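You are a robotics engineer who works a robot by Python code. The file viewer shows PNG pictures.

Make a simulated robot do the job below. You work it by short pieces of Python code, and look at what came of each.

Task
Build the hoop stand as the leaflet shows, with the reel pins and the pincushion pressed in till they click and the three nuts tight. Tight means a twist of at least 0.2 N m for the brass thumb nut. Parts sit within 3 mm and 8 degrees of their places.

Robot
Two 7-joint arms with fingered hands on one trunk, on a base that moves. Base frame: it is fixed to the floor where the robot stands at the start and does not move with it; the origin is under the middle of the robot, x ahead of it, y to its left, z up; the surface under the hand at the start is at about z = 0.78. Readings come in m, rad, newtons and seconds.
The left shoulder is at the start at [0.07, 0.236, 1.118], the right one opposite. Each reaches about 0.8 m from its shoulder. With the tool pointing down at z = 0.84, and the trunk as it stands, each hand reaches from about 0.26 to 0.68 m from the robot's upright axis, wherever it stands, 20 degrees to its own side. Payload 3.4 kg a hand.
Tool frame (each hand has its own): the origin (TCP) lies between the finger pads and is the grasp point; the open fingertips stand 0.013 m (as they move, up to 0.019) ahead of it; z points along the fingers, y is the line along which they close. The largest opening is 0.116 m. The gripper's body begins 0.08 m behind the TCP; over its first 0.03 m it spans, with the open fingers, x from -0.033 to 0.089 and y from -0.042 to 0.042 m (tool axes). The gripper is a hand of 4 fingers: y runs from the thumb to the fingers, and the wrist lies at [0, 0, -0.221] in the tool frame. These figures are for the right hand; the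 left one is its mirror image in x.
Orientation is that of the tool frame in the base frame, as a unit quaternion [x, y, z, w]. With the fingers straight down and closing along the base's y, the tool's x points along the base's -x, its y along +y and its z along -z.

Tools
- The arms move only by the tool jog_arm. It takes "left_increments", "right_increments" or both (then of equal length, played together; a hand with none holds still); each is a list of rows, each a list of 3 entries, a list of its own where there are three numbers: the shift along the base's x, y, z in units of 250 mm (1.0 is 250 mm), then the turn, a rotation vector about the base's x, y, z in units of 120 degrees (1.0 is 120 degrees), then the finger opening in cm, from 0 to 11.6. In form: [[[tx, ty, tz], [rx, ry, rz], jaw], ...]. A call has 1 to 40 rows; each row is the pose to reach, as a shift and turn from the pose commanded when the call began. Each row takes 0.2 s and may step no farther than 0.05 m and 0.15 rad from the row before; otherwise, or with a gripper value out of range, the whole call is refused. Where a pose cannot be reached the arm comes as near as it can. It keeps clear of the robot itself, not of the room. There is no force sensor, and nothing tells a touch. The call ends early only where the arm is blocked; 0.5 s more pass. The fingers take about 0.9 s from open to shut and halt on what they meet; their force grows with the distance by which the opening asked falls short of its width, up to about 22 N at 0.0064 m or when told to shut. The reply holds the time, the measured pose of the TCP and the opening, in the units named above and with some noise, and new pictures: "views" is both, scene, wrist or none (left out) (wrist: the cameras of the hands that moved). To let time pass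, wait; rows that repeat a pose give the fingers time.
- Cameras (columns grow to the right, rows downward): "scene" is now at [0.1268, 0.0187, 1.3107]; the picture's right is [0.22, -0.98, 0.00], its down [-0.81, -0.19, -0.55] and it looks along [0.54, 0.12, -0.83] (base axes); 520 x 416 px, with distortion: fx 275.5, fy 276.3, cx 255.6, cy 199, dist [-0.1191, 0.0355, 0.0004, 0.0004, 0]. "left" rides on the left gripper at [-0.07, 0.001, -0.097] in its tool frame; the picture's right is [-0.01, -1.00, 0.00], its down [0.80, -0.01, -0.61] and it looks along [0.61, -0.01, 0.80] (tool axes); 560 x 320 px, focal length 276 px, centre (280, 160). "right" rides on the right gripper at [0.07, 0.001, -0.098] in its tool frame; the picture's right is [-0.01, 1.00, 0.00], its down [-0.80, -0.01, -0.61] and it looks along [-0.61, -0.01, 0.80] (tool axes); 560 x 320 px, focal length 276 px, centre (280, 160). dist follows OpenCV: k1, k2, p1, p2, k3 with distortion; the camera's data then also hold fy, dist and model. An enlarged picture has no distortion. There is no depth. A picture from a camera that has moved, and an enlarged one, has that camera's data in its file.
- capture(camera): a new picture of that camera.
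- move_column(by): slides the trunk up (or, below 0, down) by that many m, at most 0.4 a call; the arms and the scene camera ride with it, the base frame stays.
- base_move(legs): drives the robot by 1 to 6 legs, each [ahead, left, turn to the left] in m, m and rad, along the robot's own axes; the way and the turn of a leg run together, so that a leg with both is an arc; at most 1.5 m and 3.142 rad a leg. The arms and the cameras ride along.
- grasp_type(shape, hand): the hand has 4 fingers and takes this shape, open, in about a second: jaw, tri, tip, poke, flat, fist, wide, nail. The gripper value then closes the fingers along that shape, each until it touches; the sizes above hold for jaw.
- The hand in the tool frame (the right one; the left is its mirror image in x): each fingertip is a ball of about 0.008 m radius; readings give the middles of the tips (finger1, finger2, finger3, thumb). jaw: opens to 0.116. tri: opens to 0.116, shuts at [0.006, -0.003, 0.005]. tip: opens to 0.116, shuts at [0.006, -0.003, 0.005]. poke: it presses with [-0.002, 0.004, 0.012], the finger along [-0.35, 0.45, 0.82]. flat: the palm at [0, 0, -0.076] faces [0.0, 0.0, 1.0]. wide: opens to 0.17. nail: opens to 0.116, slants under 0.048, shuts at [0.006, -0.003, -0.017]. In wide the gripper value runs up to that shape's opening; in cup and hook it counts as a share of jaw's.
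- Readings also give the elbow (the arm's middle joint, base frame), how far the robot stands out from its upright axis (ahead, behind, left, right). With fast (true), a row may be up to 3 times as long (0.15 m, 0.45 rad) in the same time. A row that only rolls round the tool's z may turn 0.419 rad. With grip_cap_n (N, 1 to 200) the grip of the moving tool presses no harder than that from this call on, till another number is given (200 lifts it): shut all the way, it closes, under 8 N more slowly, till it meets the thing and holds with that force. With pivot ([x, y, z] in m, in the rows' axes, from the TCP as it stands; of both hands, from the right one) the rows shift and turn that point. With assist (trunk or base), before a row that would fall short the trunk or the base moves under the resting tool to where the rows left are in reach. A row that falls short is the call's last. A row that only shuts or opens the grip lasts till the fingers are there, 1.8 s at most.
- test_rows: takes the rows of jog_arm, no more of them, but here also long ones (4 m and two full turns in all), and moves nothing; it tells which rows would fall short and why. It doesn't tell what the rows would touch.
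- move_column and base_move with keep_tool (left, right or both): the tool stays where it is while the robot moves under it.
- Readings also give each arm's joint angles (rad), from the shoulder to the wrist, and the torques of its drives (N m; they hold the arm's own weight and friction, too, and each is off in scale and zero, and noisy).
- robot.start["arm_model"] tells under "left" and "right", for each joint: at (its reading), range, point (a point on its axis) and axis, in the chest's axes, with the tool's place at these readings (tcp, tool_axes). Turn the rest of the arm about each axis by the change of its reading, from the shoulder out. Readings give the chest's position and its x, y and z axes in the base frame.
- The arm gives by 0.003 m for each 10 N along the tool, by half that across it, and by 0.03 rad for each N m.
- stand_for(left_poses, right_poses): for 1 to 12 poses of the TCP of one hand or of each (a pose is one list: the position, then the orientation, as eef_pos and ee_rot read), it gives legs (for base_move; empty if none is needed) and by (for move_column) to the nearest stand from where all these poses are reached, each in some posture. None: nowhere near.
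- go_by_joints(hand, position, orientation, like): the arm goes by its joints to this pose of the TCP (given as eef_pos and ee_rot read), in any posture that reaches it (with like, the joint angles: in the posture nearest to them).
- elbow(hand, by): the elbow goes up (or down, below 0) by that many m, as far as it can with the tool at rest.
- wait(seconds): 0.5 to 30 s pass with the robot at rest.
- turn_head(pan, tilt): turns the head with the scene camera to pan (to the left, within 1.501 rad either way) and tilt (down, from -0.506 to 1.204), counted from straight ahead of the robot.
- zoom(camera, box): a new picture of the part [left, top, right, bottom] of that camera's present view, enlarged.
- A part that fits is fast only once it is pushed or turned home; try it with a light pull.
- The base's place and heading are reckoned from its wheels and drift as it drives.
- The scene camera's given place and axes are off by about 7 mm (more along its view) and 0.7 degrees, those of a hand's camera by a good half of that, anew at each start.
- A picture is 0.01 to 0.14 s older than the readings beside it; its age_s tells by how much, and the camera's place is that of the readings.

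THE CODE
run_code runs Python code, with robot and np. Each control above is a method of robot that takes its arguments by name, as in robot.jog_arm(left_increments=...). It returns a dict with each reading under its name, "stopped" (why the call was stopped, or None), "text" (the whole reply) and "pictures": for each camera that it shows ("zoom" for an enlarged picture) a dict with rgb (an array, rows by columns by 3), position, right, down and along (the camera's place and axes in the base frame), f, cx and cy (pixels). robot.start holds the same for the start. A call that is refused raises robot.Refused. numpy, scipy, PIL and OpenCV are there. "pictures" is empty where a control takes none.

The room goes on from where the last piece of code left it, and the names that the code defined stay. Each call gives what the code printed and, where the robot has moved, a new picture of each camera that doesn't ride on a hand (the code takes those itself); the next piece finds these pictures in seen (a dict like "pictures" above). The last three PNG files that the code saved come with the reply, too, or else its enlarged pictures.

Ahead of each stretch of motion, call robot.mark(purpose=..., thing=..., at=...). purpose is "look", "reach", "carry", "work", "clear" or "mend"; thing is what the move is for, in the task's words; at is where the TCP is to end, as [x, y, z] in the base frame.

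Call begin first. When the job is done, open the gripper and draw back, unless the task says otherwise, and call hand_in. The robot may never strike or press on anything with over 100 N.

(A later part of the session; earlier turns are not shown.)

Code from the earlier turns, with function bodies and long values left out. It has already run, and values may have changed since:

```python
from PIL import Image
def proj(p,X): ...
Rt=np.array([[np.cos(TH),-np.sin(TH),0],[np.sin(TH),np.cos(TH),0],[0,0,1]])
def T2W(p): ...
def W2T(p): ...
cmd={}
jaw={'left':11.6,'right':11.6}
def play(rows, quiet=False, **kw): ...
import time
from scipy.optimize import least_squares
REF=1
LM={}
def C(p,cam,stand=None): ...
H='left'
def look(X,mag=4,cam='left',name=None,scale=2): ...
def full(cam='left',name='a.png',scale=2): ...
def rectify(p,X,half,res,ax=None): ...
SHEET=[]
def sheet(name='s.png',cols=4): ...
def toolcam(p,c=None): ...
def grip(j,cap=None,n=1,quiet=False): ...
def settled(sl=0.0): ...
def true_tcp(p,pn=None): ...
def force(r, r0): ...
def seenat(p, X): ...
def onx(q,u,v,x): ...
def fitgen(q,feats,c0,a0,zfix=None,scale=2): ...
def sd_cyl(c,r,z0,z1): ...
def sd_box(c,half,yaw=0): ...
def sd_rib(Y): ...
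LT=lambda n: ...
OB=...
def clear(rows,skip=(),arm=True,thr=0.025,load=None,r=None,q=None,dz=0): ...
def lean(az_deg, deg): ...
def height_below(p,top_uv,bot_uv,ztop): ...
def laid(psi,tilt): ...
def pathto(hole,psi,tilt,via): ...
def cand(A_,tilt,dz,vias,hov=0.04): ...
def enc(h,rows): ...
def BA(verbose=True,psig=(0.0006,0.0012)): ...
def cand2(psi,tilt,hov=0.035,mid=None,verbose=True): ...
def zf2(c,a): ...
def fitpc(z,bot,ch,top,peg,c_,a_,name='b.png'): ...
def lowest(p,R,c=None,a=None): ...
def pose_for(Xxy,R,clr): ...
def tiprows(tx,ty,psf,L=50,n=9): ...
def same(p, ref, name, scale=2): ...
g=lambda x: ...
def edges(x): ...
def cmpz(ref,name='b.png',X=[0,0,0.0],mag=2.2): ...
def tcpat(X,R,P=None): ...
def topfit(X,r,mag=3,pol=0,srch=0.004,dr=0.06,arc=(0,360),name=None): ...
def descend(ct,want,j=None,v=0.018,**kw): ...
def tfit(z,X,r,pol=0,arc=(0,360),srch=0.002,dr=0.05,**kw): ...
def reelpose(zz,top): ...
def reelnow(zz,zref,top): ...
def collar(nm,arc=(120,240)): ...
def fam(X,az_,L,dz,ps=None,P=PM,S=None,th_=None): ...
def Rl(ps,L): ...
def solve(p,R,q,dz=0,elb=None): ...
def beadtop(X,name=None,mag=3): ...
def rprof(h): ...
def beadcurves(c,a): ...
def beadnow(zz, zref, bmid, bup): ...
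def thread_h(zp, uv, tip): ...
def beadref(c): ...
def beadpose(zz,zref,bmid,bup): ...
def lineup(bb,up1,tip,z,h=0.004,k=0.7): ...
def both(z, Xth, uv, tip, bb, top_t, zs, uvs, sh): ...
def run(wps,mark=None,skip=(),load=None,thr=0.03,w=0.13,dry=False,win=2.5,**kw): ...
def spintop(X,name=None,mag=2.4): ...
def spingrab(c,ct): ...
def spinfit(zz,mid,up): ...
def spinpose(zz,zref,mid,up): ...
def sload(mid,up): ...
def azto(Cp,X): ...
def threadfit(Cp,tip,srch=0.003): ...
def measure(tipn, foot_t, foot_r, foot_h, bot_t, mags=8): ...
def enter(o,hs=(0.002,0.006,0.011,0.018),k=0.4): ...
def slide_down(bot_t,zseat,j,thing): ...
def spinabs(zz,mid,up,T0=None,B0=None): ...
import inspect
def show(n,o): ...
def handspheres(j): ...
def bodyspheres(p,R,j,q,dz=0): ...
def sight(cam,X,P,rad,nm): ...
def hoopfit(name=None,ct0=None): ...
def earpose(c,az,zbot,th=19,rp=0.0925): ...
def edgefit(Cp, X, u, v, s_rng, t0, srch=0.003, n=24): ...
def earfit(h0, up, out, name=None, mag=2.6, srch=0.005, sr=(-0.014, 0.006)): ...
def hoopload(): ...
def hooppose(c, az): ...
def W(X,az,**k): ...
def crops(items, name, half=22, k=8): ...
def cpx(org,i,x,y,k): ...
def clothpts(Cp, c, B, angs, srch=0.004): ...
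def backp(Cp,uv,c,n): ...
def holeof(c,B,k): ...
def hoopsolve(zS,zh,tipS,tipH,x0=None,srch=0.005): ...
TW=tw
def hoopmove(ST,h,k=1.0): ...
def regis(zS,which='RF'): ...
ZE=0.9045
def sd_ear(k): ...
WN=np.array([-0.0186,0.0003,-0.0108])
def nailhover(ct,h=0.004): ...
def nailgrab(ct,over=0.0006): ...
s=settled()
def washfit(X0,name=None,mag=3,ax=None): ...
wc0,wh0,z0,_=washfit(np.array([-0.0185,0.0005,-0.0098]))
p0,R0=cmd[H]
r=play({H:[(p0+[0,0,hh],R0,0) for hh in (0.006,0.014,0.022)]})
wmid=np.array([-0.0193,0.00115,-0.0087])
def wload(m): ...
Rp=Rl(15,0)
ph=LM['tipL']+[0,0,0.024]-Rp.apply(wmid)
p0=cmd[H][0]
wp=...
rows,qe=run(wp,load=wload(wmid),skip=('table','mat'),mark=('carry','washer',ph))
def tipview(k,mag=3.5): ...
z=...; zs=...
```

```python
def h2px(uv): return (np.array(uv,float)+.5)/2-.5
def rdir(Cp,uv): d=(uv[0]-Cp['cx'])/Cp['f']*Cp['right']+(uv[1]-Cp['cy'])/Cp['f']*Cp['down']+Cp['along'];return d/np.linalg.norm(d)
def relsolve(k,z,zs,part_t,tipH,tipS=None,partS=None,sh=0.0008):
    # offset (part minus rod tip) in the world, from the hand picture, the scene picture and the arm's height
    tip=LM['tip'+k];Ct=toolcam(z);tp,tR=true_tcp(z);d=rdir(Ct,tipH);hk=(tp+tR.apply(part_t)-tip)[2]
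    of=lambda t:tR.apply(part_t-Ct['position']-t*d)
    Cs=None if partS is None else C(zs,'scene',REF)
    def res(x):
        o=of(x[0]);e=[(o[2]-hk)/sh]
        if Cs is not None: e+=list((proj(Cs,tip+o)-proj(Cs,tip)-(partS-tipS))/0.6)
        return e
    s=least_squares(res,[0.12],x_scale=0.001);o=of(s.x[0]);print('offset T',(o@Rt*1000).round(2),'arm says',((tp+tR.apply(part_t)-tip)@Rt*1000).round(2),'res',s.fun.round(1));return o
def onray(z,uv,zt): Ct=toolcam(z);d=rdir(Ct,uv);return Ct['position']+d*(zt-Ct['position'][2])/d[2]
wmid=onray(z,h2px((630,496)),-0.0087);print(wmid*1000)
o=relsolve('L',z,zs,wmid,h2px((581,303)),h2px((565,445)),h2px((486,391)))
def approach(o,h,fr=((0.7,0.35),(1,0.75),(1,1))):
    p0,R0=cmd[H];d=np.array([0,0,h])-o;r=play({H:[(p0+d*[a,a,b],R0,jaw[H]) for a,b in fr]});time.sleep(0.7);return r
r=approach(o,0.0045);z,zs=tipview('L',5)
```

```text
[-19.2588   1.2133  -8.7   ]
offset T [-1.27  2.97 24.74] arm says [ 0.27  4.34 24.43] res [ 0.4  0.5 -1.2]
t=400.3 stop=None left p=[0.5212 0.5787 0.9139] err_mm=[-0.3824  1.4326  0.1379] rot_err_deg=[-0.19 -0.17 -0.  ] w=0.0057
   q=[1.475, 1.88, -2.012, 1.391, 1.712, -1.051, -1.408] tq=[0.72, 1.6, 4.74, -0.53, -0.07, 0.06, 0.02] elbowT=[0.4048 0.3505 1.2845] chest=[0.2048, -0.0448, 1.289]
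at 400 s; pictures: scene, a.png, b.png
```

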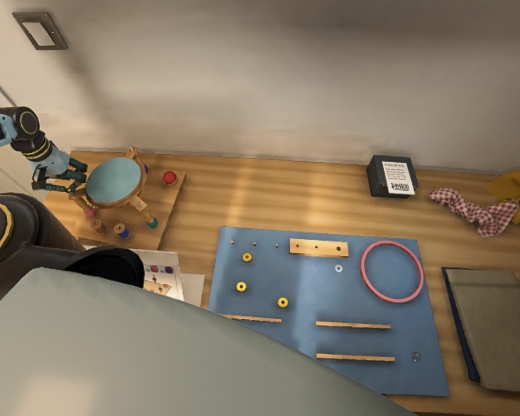

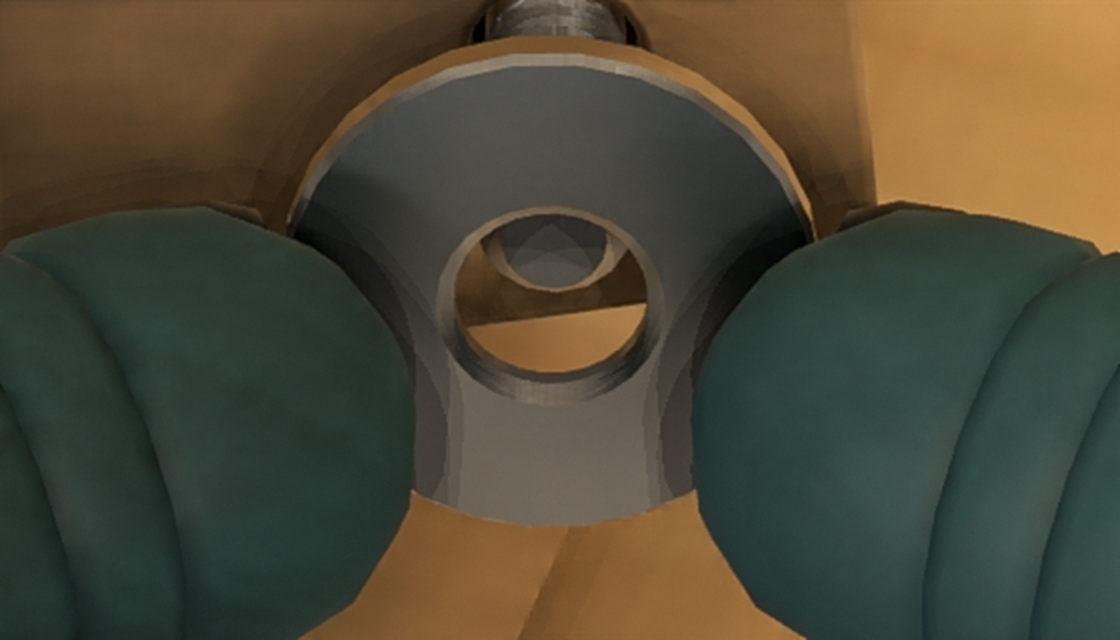

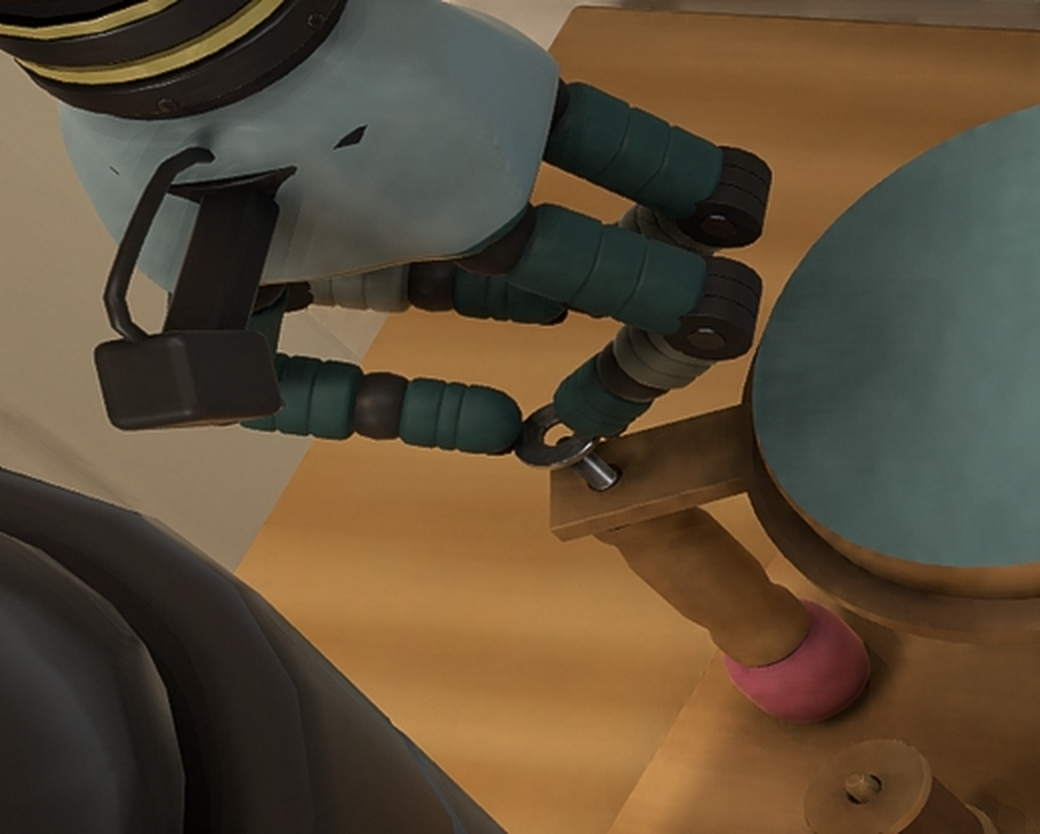

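```python
o=relsolve('L',z,zs,onray(z,h2px((552,294)),-0.0087),h2px((554,235)))
def washdown(o,hend=-0.012):
    p0,R0=cmd[H];D=o[2]-hend;dl=np.r_[-o[:2]*0.6,0]
    r=play({H:[(p0+dl+[0,0,-D*k],R0,0) for k in (0.15,0.4,0.7,1.0)]});time.sleep(0.4);print(r['left_fingertips'])
    s=settled();return look(s[0]+s[1].apply(wmid),4,'left','a.png')
if np.linalg.norm(o[:2])<0.0012: z=washdown(o);zs=look(LM['tipL'],6,'scene','b.png')
```

```text
offset T [0.61 0.11 3.28] arm says [ 0.46 -0.25  3.28] res [0.]
t=401.6 stop=None left p=[0.5197 0.5799 0.8976] err_mm=[-1.5498  2.8015 -0.8799] rot_err_deg=[-0.19 -0.17 -0.  ] w=0.0057
   q=[1.47, 1.847, -2.068, 1.36, 1.747, -0.997, -1.422] tq=[0.99, 1.14, 4.59, -1.31, 0.08, 0.04, -0.01] elbowT=[0.4127 0.3512 1.2814] chest=[0.2048, -0.0449, 1.289]
[[-0.0192, 0.0132, -0.0173], [0.0196, 0.0051, -0.0195], [0.0191, -0.0069, -0.0196], [-0.0186, -0.0118, -0.0177]]
at 402 s; pictures: scene, a.png, b.png
```

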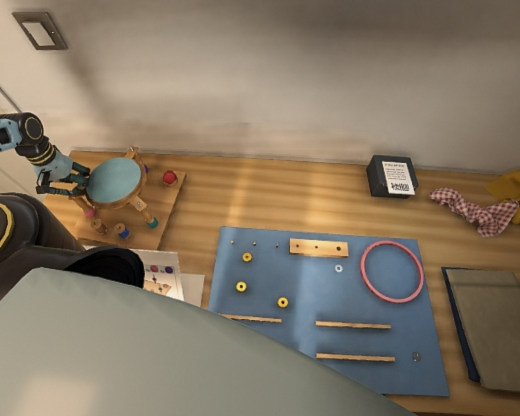

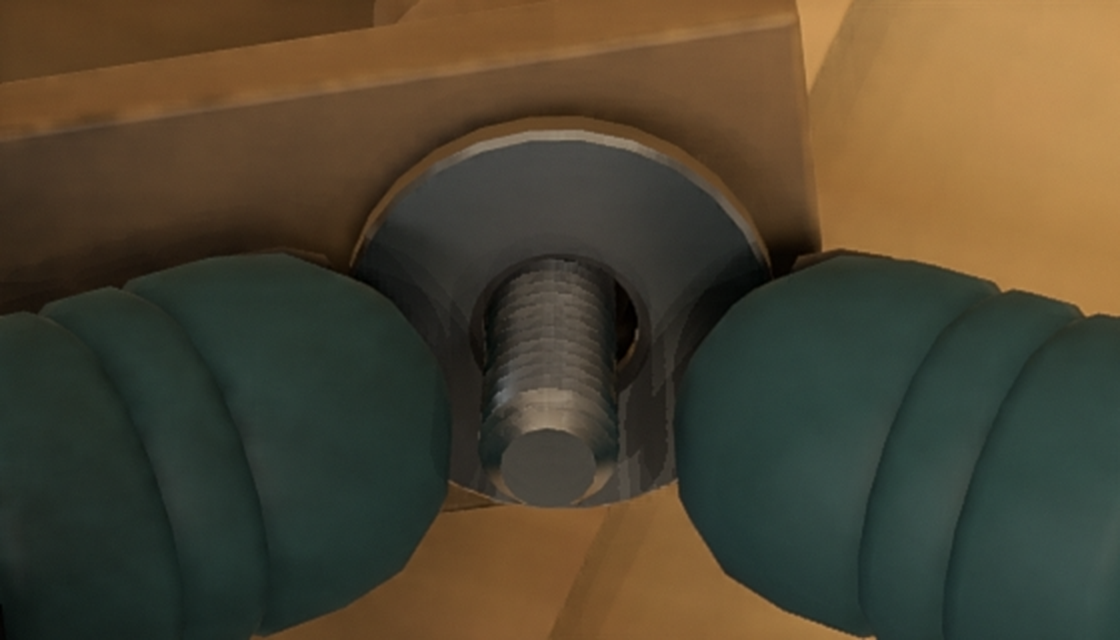

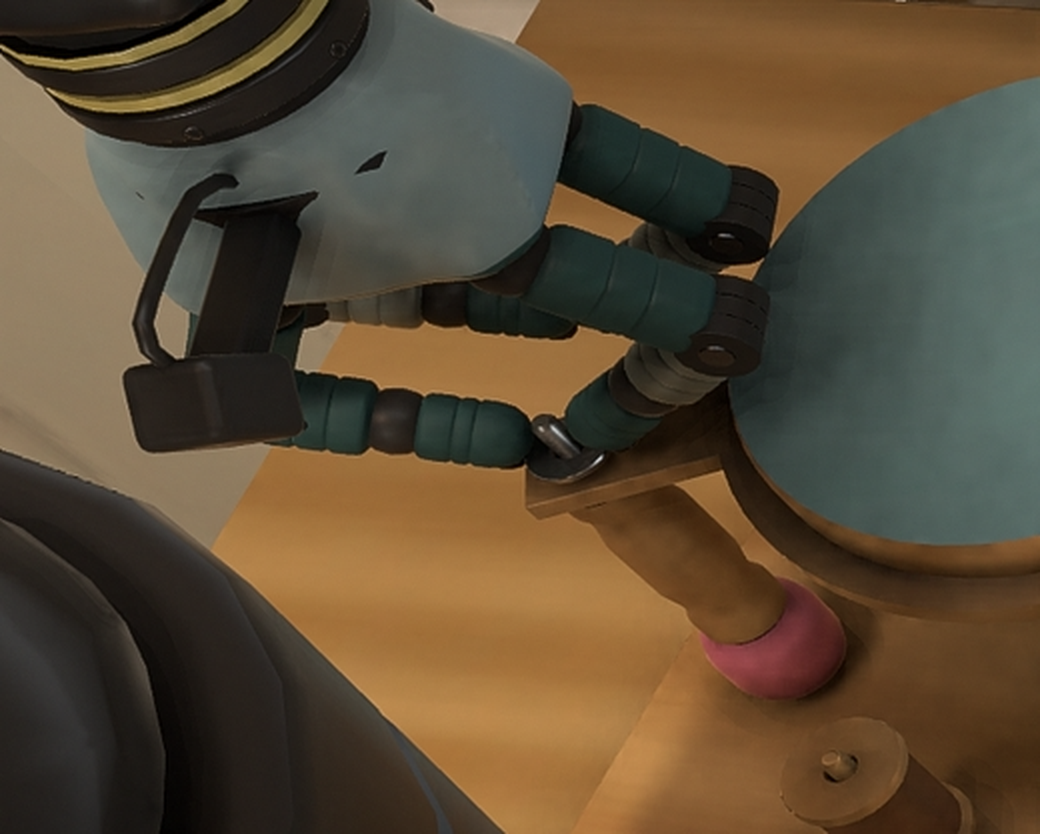

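```python
robot.mark(purpose='clear',thing='washer',at=[float(x) for x in cmd[H][0]+[0,0,0.05]])
clear([(cmd[H][0],cmd[H][1],1.8)],arm=False)
r=grip(1.8);time.sleep(0.2);s=settled();z=look(s[0]+s[1].apply(wmid),4,'left','a.png')
zs=look(T2W([0.56,-0.30,0.79]),5,'scene');Cz=C(zs,'scene',REF);im,n,Rm=rectify(Cz,T2W([0.56,-0.30,0.8025]),0.08,0.0002,None);Image.fromarray(im[::-1,::-1]).save('b.png')
print(inspect.getclosurevars(OB['holder']).nonlocals,inspect.getclosurevars(OB['ring']).nonlocals)
```

```text
1 rows; rodL 1mm(f-1-1,0), earL 3mm(f-11,0), hoop 5mm(f-11,0), flange 9mm(f-11,0), spL 9mm(f-1-1,0)
t=402.6 stop=None left p=[0.5197 0.5798 0.8973] err_mm=[-1.5498  2.7015 -1.1799] rot_err_deg=[-0.19 -0.17 -0.  ] w=0.0177
   q=[1.47, 1.845, -2.068, 1.36, 1.747, -0.995, -1.422] tq=[1.23, 1.8, 4.8, -0.88, -0.01, 0.0, -0.01] elbowT=[0.4127 0.3512 1.2814] chest=[0.2048, -0.0449, 1.289]
   tips [[-0.0193, 0.0169, -0.0171], [0.0192, 0.0159, -0.018], [0.0193, -0.0163, -0.018], [-0.019, -0.0158, -0.0169]]
{'c': array([ 0.59  , -0.26  ,  0.7945]), 'half': array([0.02 , 0.078, 0.008]), 'yaw': 0} {'c': [0.535, -0.455], 'r': 0.082, 'z0': 0.78, 'z1': 0.8}
at 403 s; pictures: scene, a.png, b.png
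```

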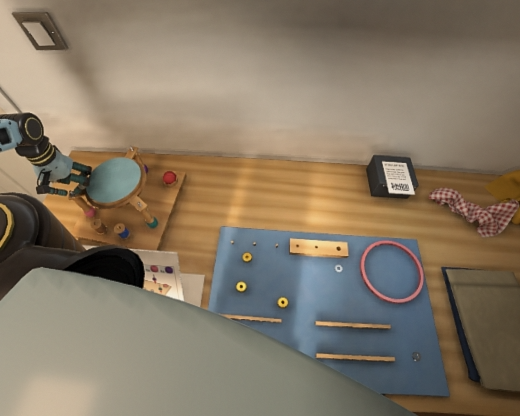

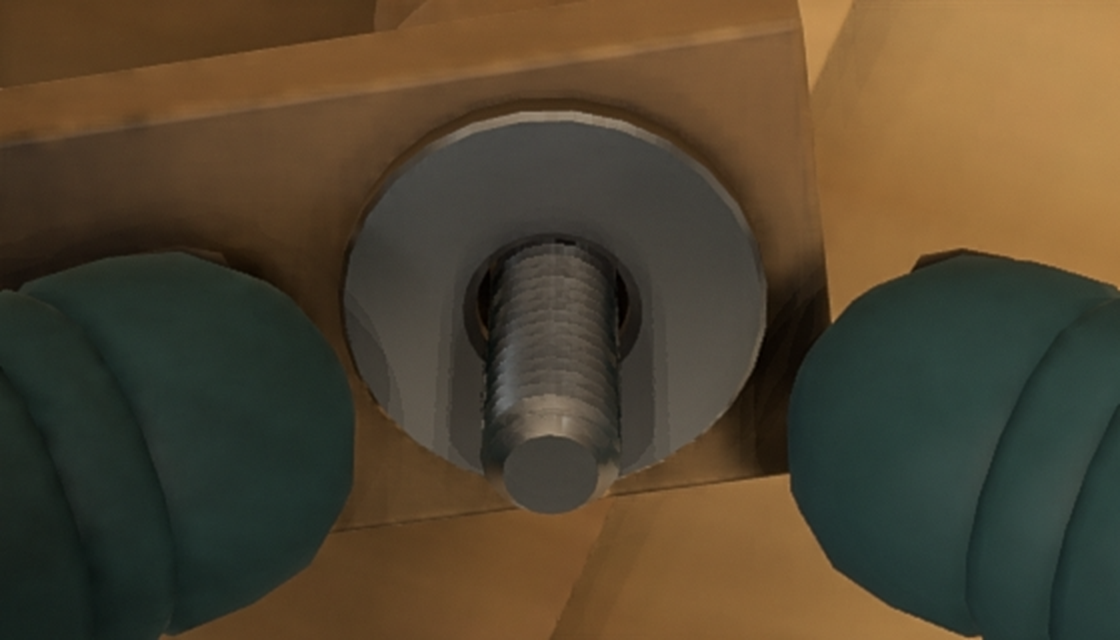

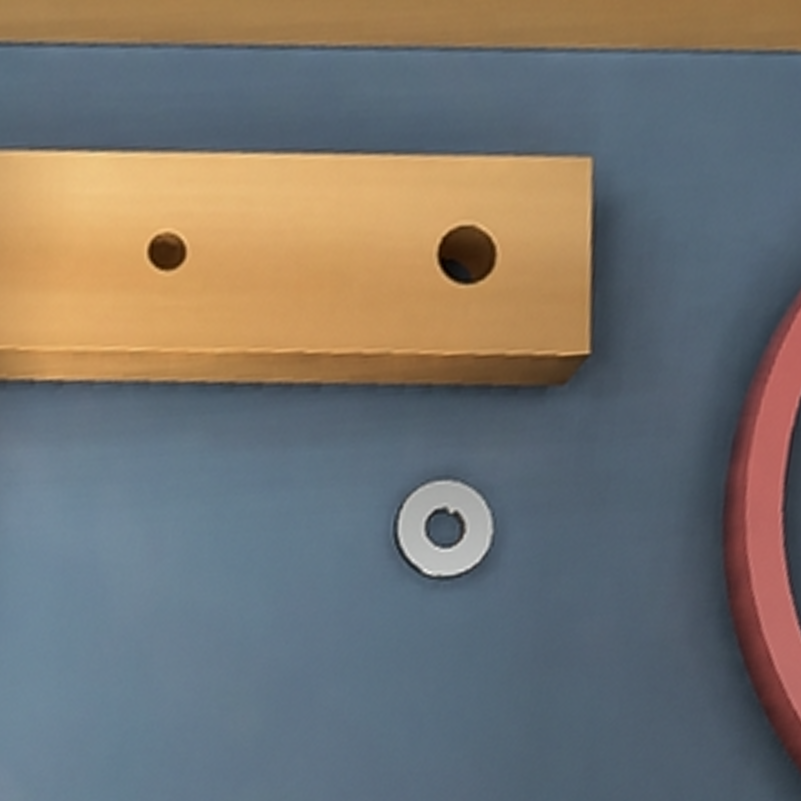

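```python
OB['holder']=sd_box(np.array([0.5892,-0.26,0.7945]),np.array([0.02,0.078,0.008]))
OB['ring']=sd_cyl([0.539,-0.4542],0.0835,0.78,0.798)
OB['bar1']=sd_box(np.array([0.398,-0.334,0.793]),np.array([0.004,0.09,0.007]));OB['bar2']=sd_box(np.array([0.329,-0.333,0.793]),np.array([0.004,0.09,0.007]))
for ps in list(range(-180,180,15)):
    R=Rl(ps,0);g=LM['w2']-R.apply(WN);S,nm=handspheres(3.0);P=(R.apply(S[:,:3])+g)@Rt
    S2,_=handspheres(1.0);P2=(R.apply(S2[:,:3])+g)@Rt
    q0=np.array([1.1,-0.1,-2.0,1.3,0.95,-1.2,np.radians(ps+10)]);Pq,rad,nm2,qq,e=bodyspheres(g,R,3,q0)
    print(ps,{k:round(min((OB[k](P)-S[:,3]).min(),(OB[k](P2)-S2[:,3]).min())*1000,1) for k in ('holder','ring')},qq.round(2),round(e,3))
```

```text
-180 {'holder': np.float64(20.7), 'ring': np.float64(8.3)} [ 1.02 -0.02 -1.85  1.1   1.16 -1.12 -2.98] 0.0
-165 {'holder': np.float64(13.2), 'ring': np.float64(6.8)} [ 1.02 -0.04 -1.84  1.07  1.16 -1.12 -2.74] 0.0
-150 {'holder': np.float64(4.9), 'ring': np.float64(3.8)} [ 1.02 -0.06 -1.84  1.04  1.17 -1.12 -2.49] 0.0
-135 {'holder': np.float64(-2.4), 'ring': np.float64(1.8)} [ 1.02 -0.07 -1.83  1.    1.18 -1.12 -2.25] 0.0
-120 {'holder': np.float64(-6.3), 'ring': np.float64(2.7)} [ 1.02 -0.09 -1.83  0.97  1.19 -1.12 -2.01] 0.0
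-105 {'holder': np.float64(-7.1), 'ring': np.float64(7.3)} [ 1.02 -0.1  -1.82  0.94  1.2  -1.12 -1.77] 0.0
-90 {'holder': np.float64(-7.9), 'ring': np.float64(12.1)} [ 1.02 -0.1  -1.82  0.92  1.21 -1.11 -1.53] 0.0
-75 {'holder': np.float64(-7.0), 'ring': np.float64(7.3)} [ 1.02 -0.1  -1.82  0.91  1.21 -1.11 -1.28] 0.0
-60 {'holder': np.float64(-12.8), 'ring': np.float64(2.9)} [ 1.02 -0.09 -1.82  0.91  1.22 -1.11 -1.03] 0.0
-45 {'holder': np.float64(-15.8), 'ring': np.float64(2.1)} [ 1.03 -0.08 -1.82  0.92  1.22 -1.11 -0.77] 0.0
-30 {'holder': np.float64(-15.8), 'ring': np.float64(3.9)} [ 1.03 -0.06 -1.82  0.94  1.22 -1.1  -0.51] 0.0
-15 {'holder': np.float64(-15.8), 'ring': np.float64(7.0)} [ 1.03 -0.04 -1.82  0.96  1.22 -1.1  -0.24] 0.0
0 {'holder': np.float64(-15.8), 'ring': np.float64(8.5)} [ 1.04 -0.02 -1.83  0.99  1.22 -1.1   0.03] 0.0
15 {'holder': np.float64(-15.8), 'ring': np.float64(9.7)} [ 1.04  0.   -1.83  1.02  1.21 -1.1   0.31] 0.0
30 {'holder': np.float64(-15.8), 'ring': np.float64(13.2)} [ 1.04  0.02 -1.83  1.06  1.2  -1.1   0.59] 0.0
45 {'holder': np.float64(-15.8), 'ring': np.float64(21.1)} [ 1.05  0.04 -1.84  1.09  1.19 -1.1   0.87] 0.0
60 {'holder': np.float64(-15.8), 'ring': np.float64(32.9)} [ 1.05  0.05 -1.84  1.12  1.18 -1.1   1.15] 0.0
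75 {'holder': np.float64(-12.8), 'ring': np.float64(44.3)} [ 1.04  0.06 -1.85  1.14  1.17 -1.11  1.43] 0.0
90 {'holder': np.float64(-7.4), 'ring': np.float64(49.2)} [ 1.04  0.06 -1.85  1.16  1.17 -1.11  1.71] 0.0
105 {'holder': np.float64(-7.0), 'ring': np.float64(44.1)} [ 1.04  0.05 -1.85  1.17  1.16 -1.11  1.99] 0.0
120 {'holder': np.float64(-6.0), 'ring': np.float64(32.6)} [ 1.04  0.05 -1.85  1.17  1.15 -1.11  2.26] 0.0
135 {'holder': np.float64(-2.1), 'ring': np.float64(20.8)} [ 1.03  0.03 -1.85  1.17  1.15 -1.12  2.53] 0.0
150 {'holder': np.float64(2.3), 'ring': np.float64(12.9)} [ 1.03  0.02 -1.85  1.15  1.15 -1.12  2.79] 0.0
165 {'holder': np.float64(10.2), 'ring': np.float64(9.4)} [ 0.94  0.02 -1.71  1.13  1.03 -1.2   3.  ] 0.001
at 403 s; pictures: none, as the robot has not moved
```

```python
OB['wL']=sd_cyl(W2T(TW['L'])[:2],0.01,ZE,ZE+0.002)
WN=np.array([-0.0188,0.0005,-0.0100])
Rw=Rl(-160,0);g=LM['w2']-Rw.apply(WN);p0,R0=cmd[H]
wp=[dict(p=p0+[0,0,0.045],v=0.02),dict(p=T2W([0.655,0.20,0.965]),R=Rl(-30,0),j=3.1),dict(p=T2W([0.60,-0.10,0.925]),R=Rl(-105,0)),dict(p=g+[0,0,0.06],R=Rl(-155,0)),dict(p=g+[0,0,0.036],R=Rw,v=0.025)]
rows,qe=run(wp,skip=('table','mat'),w=0.14,dry=True)
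```

```text
27 rows; rodL 1mm(f-1-1,0), wL 6mm(f-1-1,0), earL 7mm(f-11,0), hoop 8mm(f-11,0), flange 12mm(f-11,0), spL 13mm(f-1-1,0), holder 28mm(f-1-1,26)
   ik err 0.0 joint margin 0.3 end q [ 1.16 -0.01 -1.91  1.21  1.28 -1.13 -2.57] elbow [ 0.554  -0.0489  1.1722]
NOT RUN every row is in reach []
at 403 s; pictures: scene
```

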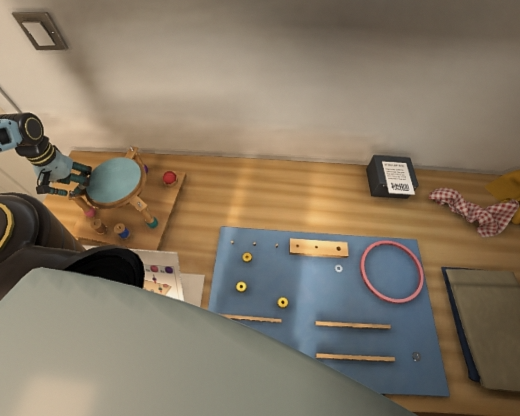

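```python
rows,qe=run(wp,skip=('table','mat','rodL'),w=0.14,mark=('reach','washer',g))
if qe is not None:
    SHEET.clear();c,ct,z=topfit(LM['w2'],0.0099,3,name='a.png',srch=0.005)
```

```text
27 rows; wL 6mm(f-1-1,0), earL 7mm(f-11,0), hoop 8mm(f-11,0), flange 12mm(f-11,0), spL 13mm(f-1-1,0), holder 28mm(f-1-1,26)
   ik err 0.0 joint margin 0.3 end q [ 1.16 -0.01 -1.91  1.21  1.28 -1.13 -2.57] elbow [ 0.554  -0.0489  1.1722]
t=409.1 stop=None left p=[ 0.5906 -0.1512  0.8138] err_mm=[-1.3373  4.0367 -0.7   ] rot_err_deg=[0.11 0.04 0.03] w=0.0306
   q=[1.171, 0.002, -1.932, 1.237, 1.274, -1.121, -2.546] tq=[11.71, -1.49, 4.73, 1.26, -0.08, 0.02, 0.02] elbowT=[ 0.5599 -0.0467  1.1765] chest=[0.2068, -0.0496, 1.2916]
centre T [ 0.5391 -0.3124  0.7885] r 9.97 score 0.93 in tool [-16.84  -1.92  26.09]
at 409 s; pictures: scene, a.png
```

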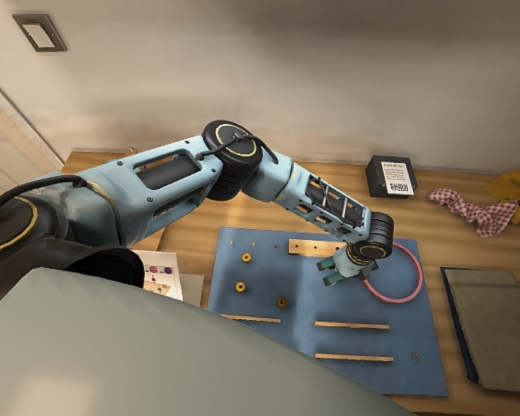

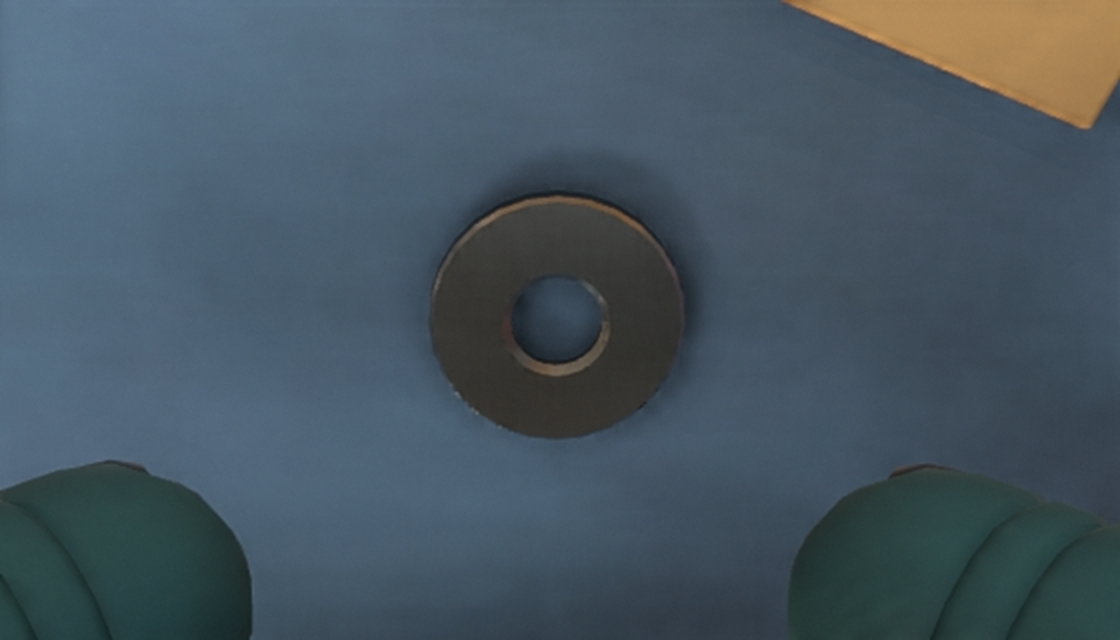

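```python
r=nailhover(ct);r_free=r
SHEET.clear();c,ct,z=topfit(c,0.0099,2.5,name='a.png',srch=0.004);full('left','b.png')
```

```text
4 rows; mat 5mm(f-1-1,3), ring 9mm(f1-1,3), holder 13mm(f-1-1,3)
t=410.2 stop=None left p=[ 0.5901 -0.1579  0.7831] err_mm=[-1.7127  0.4463  0.6912] rot_err_deg=[0.11 0.04 0.18] w=0.0306
   q=[1.093, -0.059, -1.946, 1.091, 1.26, -1.073, -2.602] tq=[10.61, -2.85, 4.1, 1.06, -0.08, 0.08, -0.01] elbowT=[ 0.5418 -0.0566  1.1581] chest=[0.2067, -0.0498, 1.2916]
[[-0.0196, 0.024, -0.0173], [0.0191, 0.0228, -0.0172], [0.0186, -0.0243, -0.017], [-0.0191, -0.0239, -0.018]]
centre T [ 0.5386 -0.3134  0.7885] r 10.09 score 0.91 in tool [-19.68   1.42  -4.64]
at 410 s; pictures: scene, a.png, b.png
```

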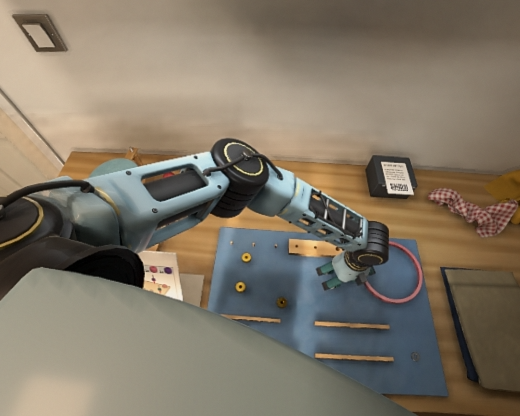

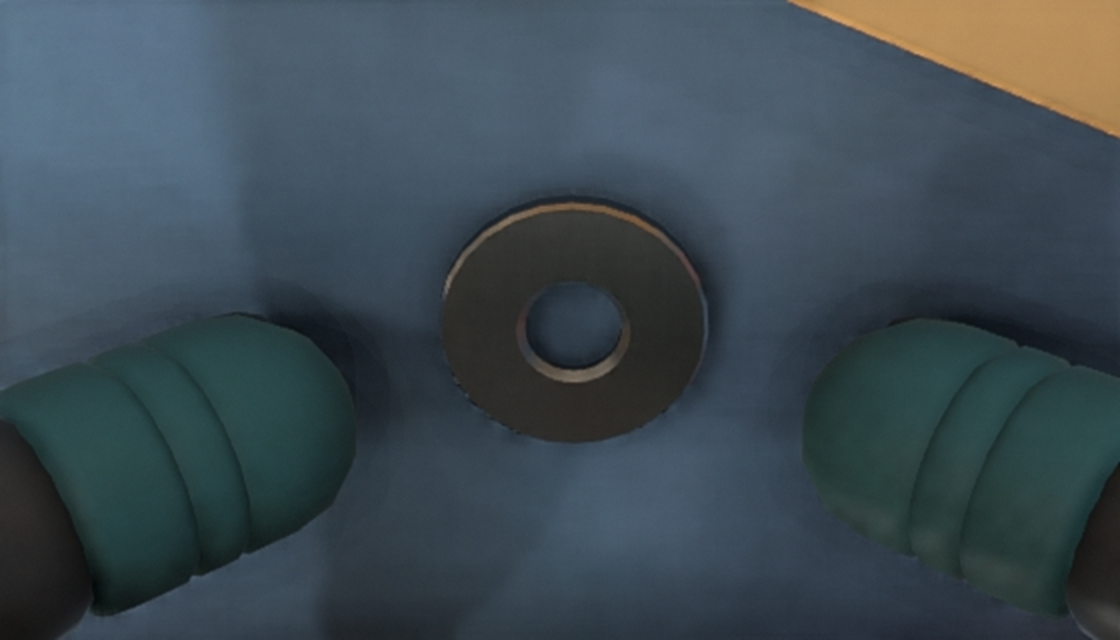

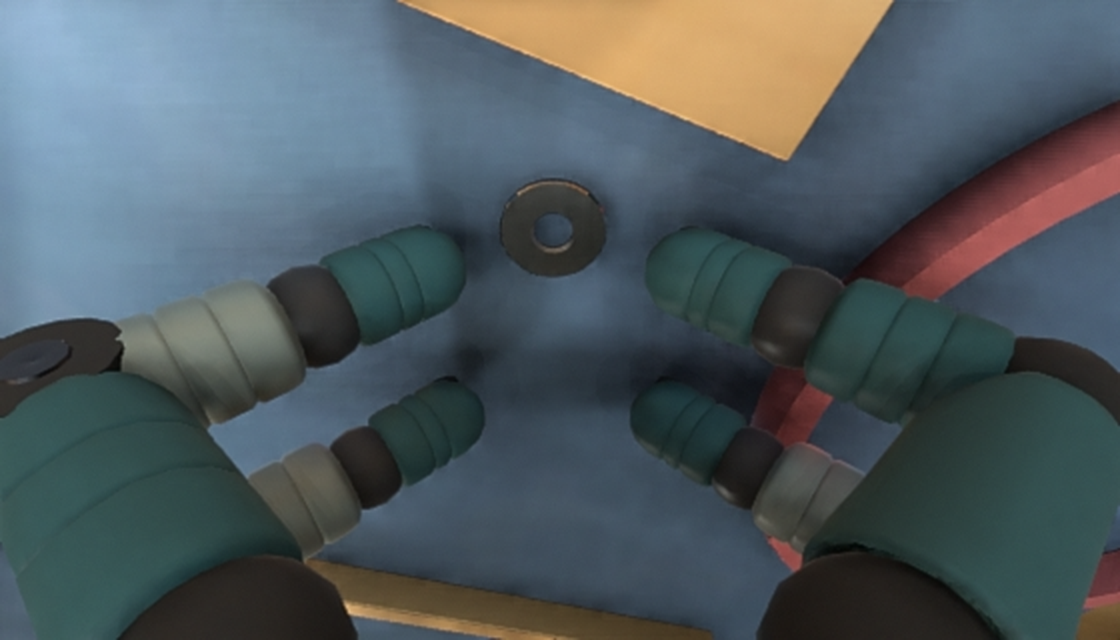

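```python
def nailgrab(ct,over=0.0003):
    p0,R0=cmd[H];d=R0.apply(ct-WN+[0,0,over])
    r=play({H:[(p0+d*[1,1,0.6],R0,3.1),(p0+d,R0,3.1)]});time.sleep(0.2);print('force',force(r,r_free))
    r=grip(0,cap=5,n=2)
    s=settled();look(s[0]+s[1].apply(WN),2.5,'left','b.png');return r
def washlift(dest):
    robot.mark(purpose='carry',thing='washer',at=[float(x) for x in dest])
    p0,R0=cmd[H];r=play({H:[(p0+[0,0,hh],R0,0) for hh in (0.006,0.014,0.022)]});print(r['left_fingertips'])
    SHEET.clear();return washfit(np.array([-0.0195,0.0008,-0.0098]),'a.png')
r=nailgrab(ct+[-0.0003,0,-0.0006])
ft=np.array(r['left_fingertips'])
if 0.023<ft[0,1]-ft[3,1]<0.029: wc,wh,z1,sc=washlift(LM['tipF'])
```

```text
t=410.7 stop=None left p=[ 0.5916 -0.1562  0.7798] err_mm=[-0.6126  0.7041  2.4555] rot_err_deg=[ 0.25 -0.04  0.14] w=0.0307
   q=[1.086, -0.061, -1.948, 1.079, 1.258, -1.066, -2.611] tq=[8.79, -0.96, 2.99, 0.47, -0.13, 0.04, -0.06] elbowT=[ 0.5424 -0.0579  1.1572] chest=[0.204, -0.049, 1.2922]
force [ 0.2625 -2.3874  3.8036]
t=411.7 stop=None left p=[ 0.5906 -0.1564  0.7788] err_mm=[-1.6126  0.5041  1.4555] rot_err_deg=[ 0.14 -0.07  0.14] w=0.0096
   q=[1.086, -0.059, -1.95, 1.08, 1.255, -1.065, -2.609] tq=[8.38, -1.49, 2.58, 1.03, 0.09, -0.12, 0.01] elbowT=[ 0.5419 -0.0562  1.1568] chest=[0.2044, -0.049, 1.2921]
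   tips [[-0.0193, 0.014, -0.0179], [0.019, 0.0133, -0.018], [0.0202, -0.0129, -0.0179], [-0.0194, -0.012, -0.0179]]
t=412.9 stop=None left p=[ 0.5943 -0.1556  0.7992] err_mm=[ 2.0874  1.3041 -0.1445] rot_err_deg=[ 0.14 -0.07  0.29] w=0.0
   q=[1.127, -0.028, -1.929, 1.161, 1.26, -1.103, -2.581] tq=[11.09, -2.83, 4.66, 0.81, 0.04, -0.01, -0.05] elbowT=[ 0.5476 -0.0522  1.1639] chest=[0.2054, -0.0482, 1.2914]
[[-0.0185, 0.0079, -0.0157], [0.0194, 0.0072, -0.0167], [0.0194, -0.0059, -0.0161], [-0.0188, -0.007, -0.0169]]
washer [-21.21  -0.39  -9.8 ] 10.06 0.47 hole [-22.19  -0.03  -9.8 ] 3.33
at 413 s; pictures: scene, b.png, a.png
```

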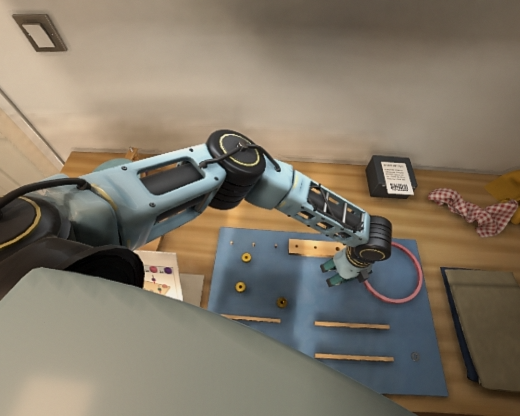

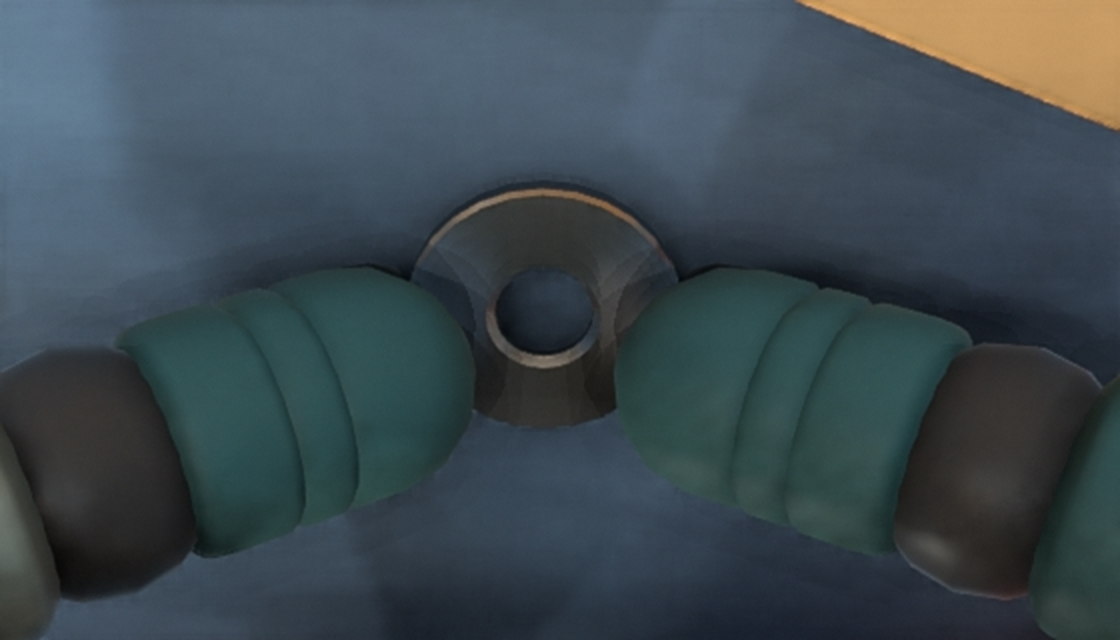

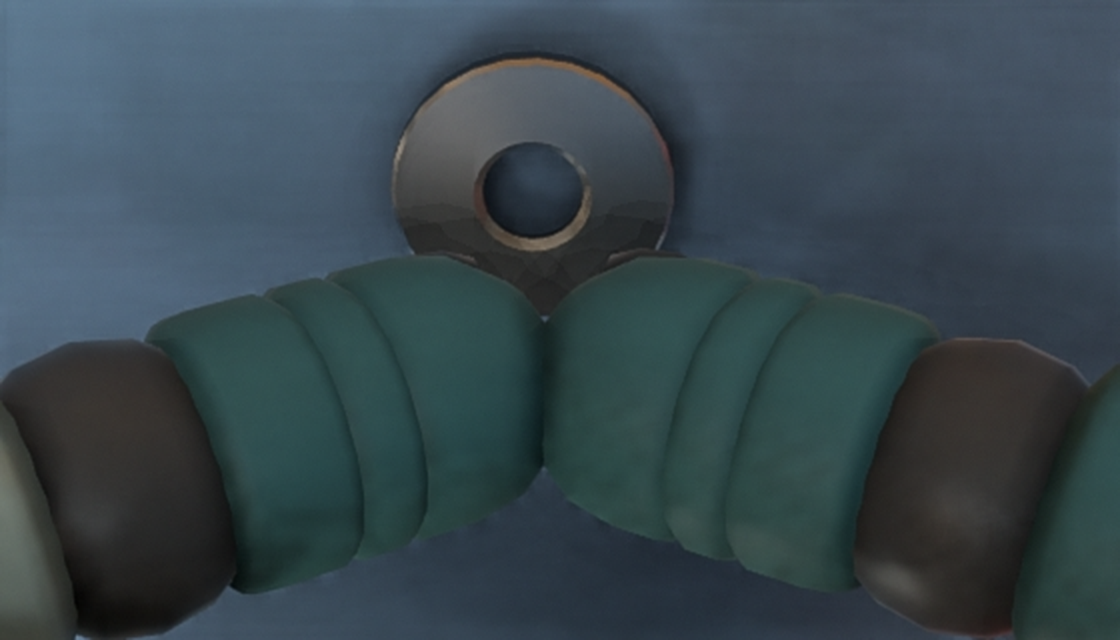

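```python
robot.mark(purpose='mend',thing='washer',at=[float(x) for x in g])
SHEET.clear();c,ct,z=topfit(c,0.0099,3,srch=0.004,arc=(-70,110))
p0,R0=cmd[H];d=R0.apply(ct-WN-[0,0,0.004])
r=play({H:[(p0+d*[a,a,b],R0,3.1) for a,b in ((0.3,0.08),(0.7,0.3),(1,0.65),(1,1))]});time.sleep(0.7);r_free=r;print(r['left_fingertips'])
SHEET.clear();c,ct,z=topfit(c,0.0099,2.5,name='a.png',srch=0.004)
```

```text
centre T [ 0.539  -0.3118  0.7885] r 9.77 score 1.14 in tool [-17.77   2.72  10.89]
t=414.2 stop=None left p=[ 0.5881 -0.1537  0.7813] err_mm=[-1.9575  2.0465 -1.1532] rot_err_deg=[0.22 0.07 0.29] w=0.031
   q=[1.089, -0.045, -1.941, 1.112, 1.244, -1.077, -2.594] tq=[10.62, -2.22, 4.34, 1.39, -0.09, 0.09, 0.01] elbowT=[ 0.5401 -0.0504  1.1571] chest=[0.2052, -0.0483, 1.2914]
[[-0.0191, 0.0242, -0.0178], [0.0186, 0.0237, -0.017], [0.0192, -0.0227, -0.0169], [-0.0183, -0.0241, -0.0173]]
centre T [ 0.5387 -0.3116  0.7885] r 9.99 score 0.93 in tool [-20.05  -0.42  -5.72]
at 414 s; pictures: scene, a.png
```

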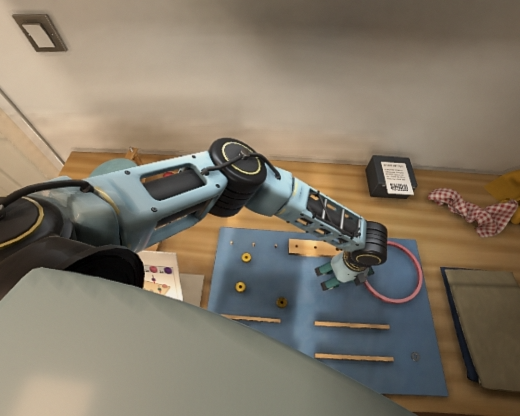

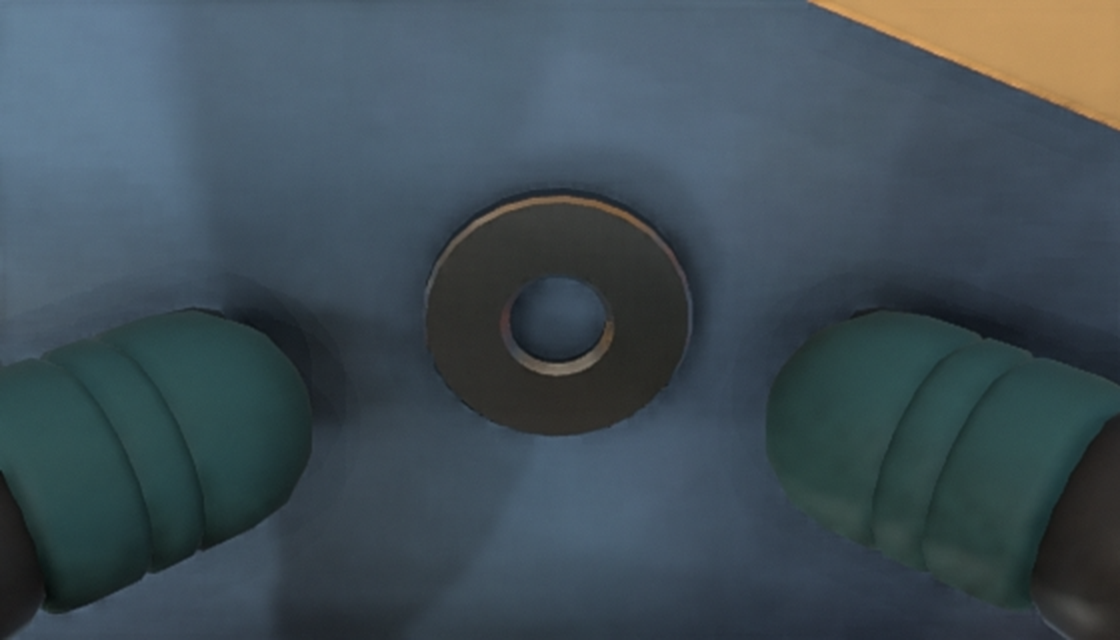

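```python
def nailgrab(ct,over=0.0008):
    p0,R0=cmd[H];d=R0.apply(ct-WN+[0,0,over])
    r=play({H:[(p0+d*[1,1,0.6],R0,3.1),(p0+d,R0,3.1)]});time.sleep(0.2);print('force',force(r,r_free))
    r=grip(0,cap=5,n=4)
    for i in range(2):
        ft=np.array(r['left_fingertips'])
        if ft[1,1]-ft[2,1]>0.0165: r=grip(0,n=1)
    s=settled();look(s[0]+s[1].apply(WN),2.5,'left','b.png');return r
r=nailgrab(ct)
ft=np.array(r['left_fingertips'])
if 0.023<ft[0,1]-ft[3,1]<0.029 and ft[1,1]-ft[2,1]<0.0165: wc,wh,z1,sc=washlift(LM['tipF'])
```

```text
t=414.8 stop=None left p=[ 0.5902 -0.1545  0.7798] err_mm=[-1.4061  1.237   2.4316] rot_err_deg=[-0.04  0.11  0.18] w=0.0314
   q=[1.08, -0.052, -1.939, 1.089, 1.246, -1.07, -2.609] tq=[8.27, -2.05, 2.88, 0.49, -0.04, 0.11, -0.04] elbowT=[ 0.5392 -0.0532  1.1531] chest=[0.2031, -0.048, 1.293]
force [-2.3215  4.3089 11.9291]
t=416.2 stop=None left p=[ 0.5915 -0.1558  0.7804] err_mm=[-0.1061 -0.063   3.0316] rot_err_deg=[ 0.25 -0.04  0.03] w=0.0057
   q=[1.082, -0.056, -1.941, 1.087, 1.243, -1.072, -2.606] tq=[8.1, -1.78, 2.43, 0.41, 0.05, 0.04, -0.05] elbowT=[ 0.5392 -0.0532  1.1531] chest=[0.2034, -0.0484, 1.2929]
   tips [[-0.0193, 0.0144, -0.0171], [0.0195, 0.009, -0.0178], [0.0193, -0.0075, -0.0174], [-0.0173, -0.0108, -0.0172]]
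at 416 s; pictures: scene, b.png
```

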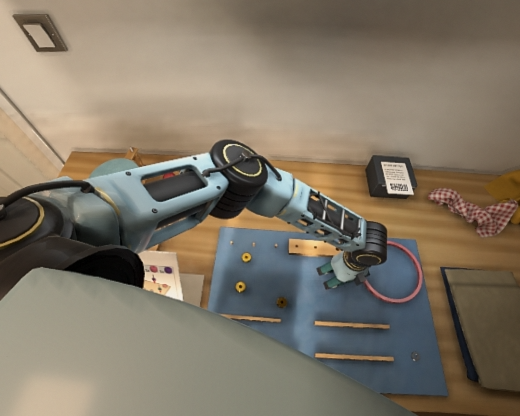

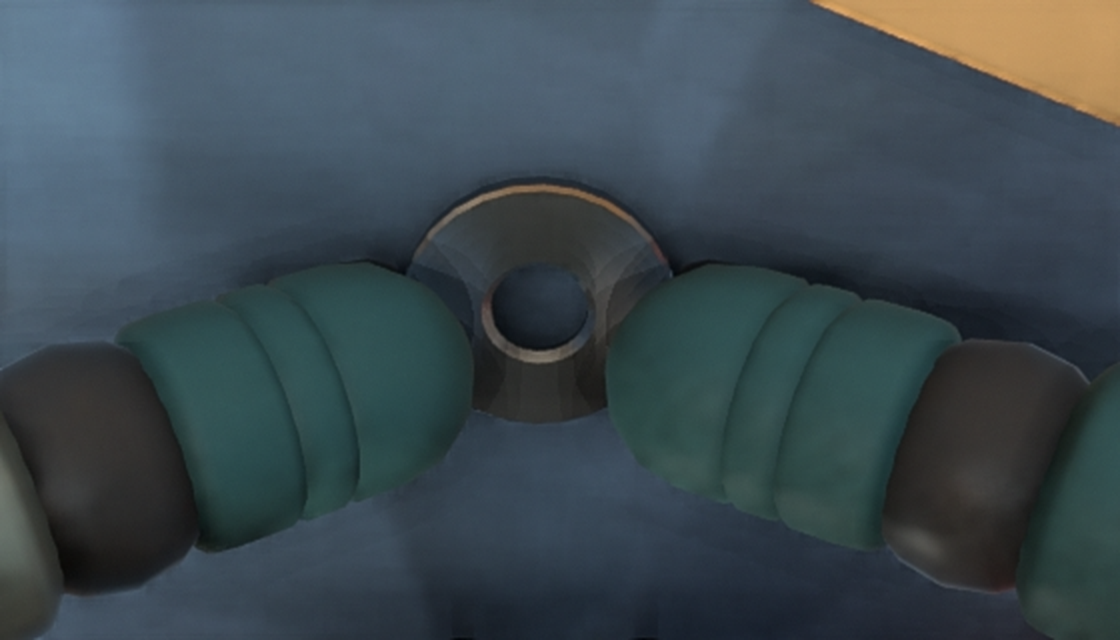

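```python
wc,wh,z1,sc=washlift(LM['tipF'])
```

```text
t=417.4 stop=None left p=[ 0.5924 -0.1542  0.7987] err_mm=[ 0.7939  1.537  -0.6684] rot_err_deg=[0.11 0.04 0.18] w=0.0049
   q=[1.143, -0.026, -1.95, 1.175, 1.276, -1.091, -2.569] tq=[10.77, -2.19, 4.69, 1.17, -0.03, -0.05, 0.01] elbowT=[ 0.5514 -0.0522  1.1658] chest=[0.2065, -0.049, 1.2921]
[[-0.0195, 0.0127, -0.0168], [0.0187, 0.0062, -0.0195], [0.0187, -0.006, -0.0196], [-0.019, -0.0102, -0.0167]]
washer [-19.38   1.9   -9.8 ] 9.45 1.08 hole [-19.35   1.91  -9.8 ] 4.12
at 417 s; pictures: scene, a.png
```

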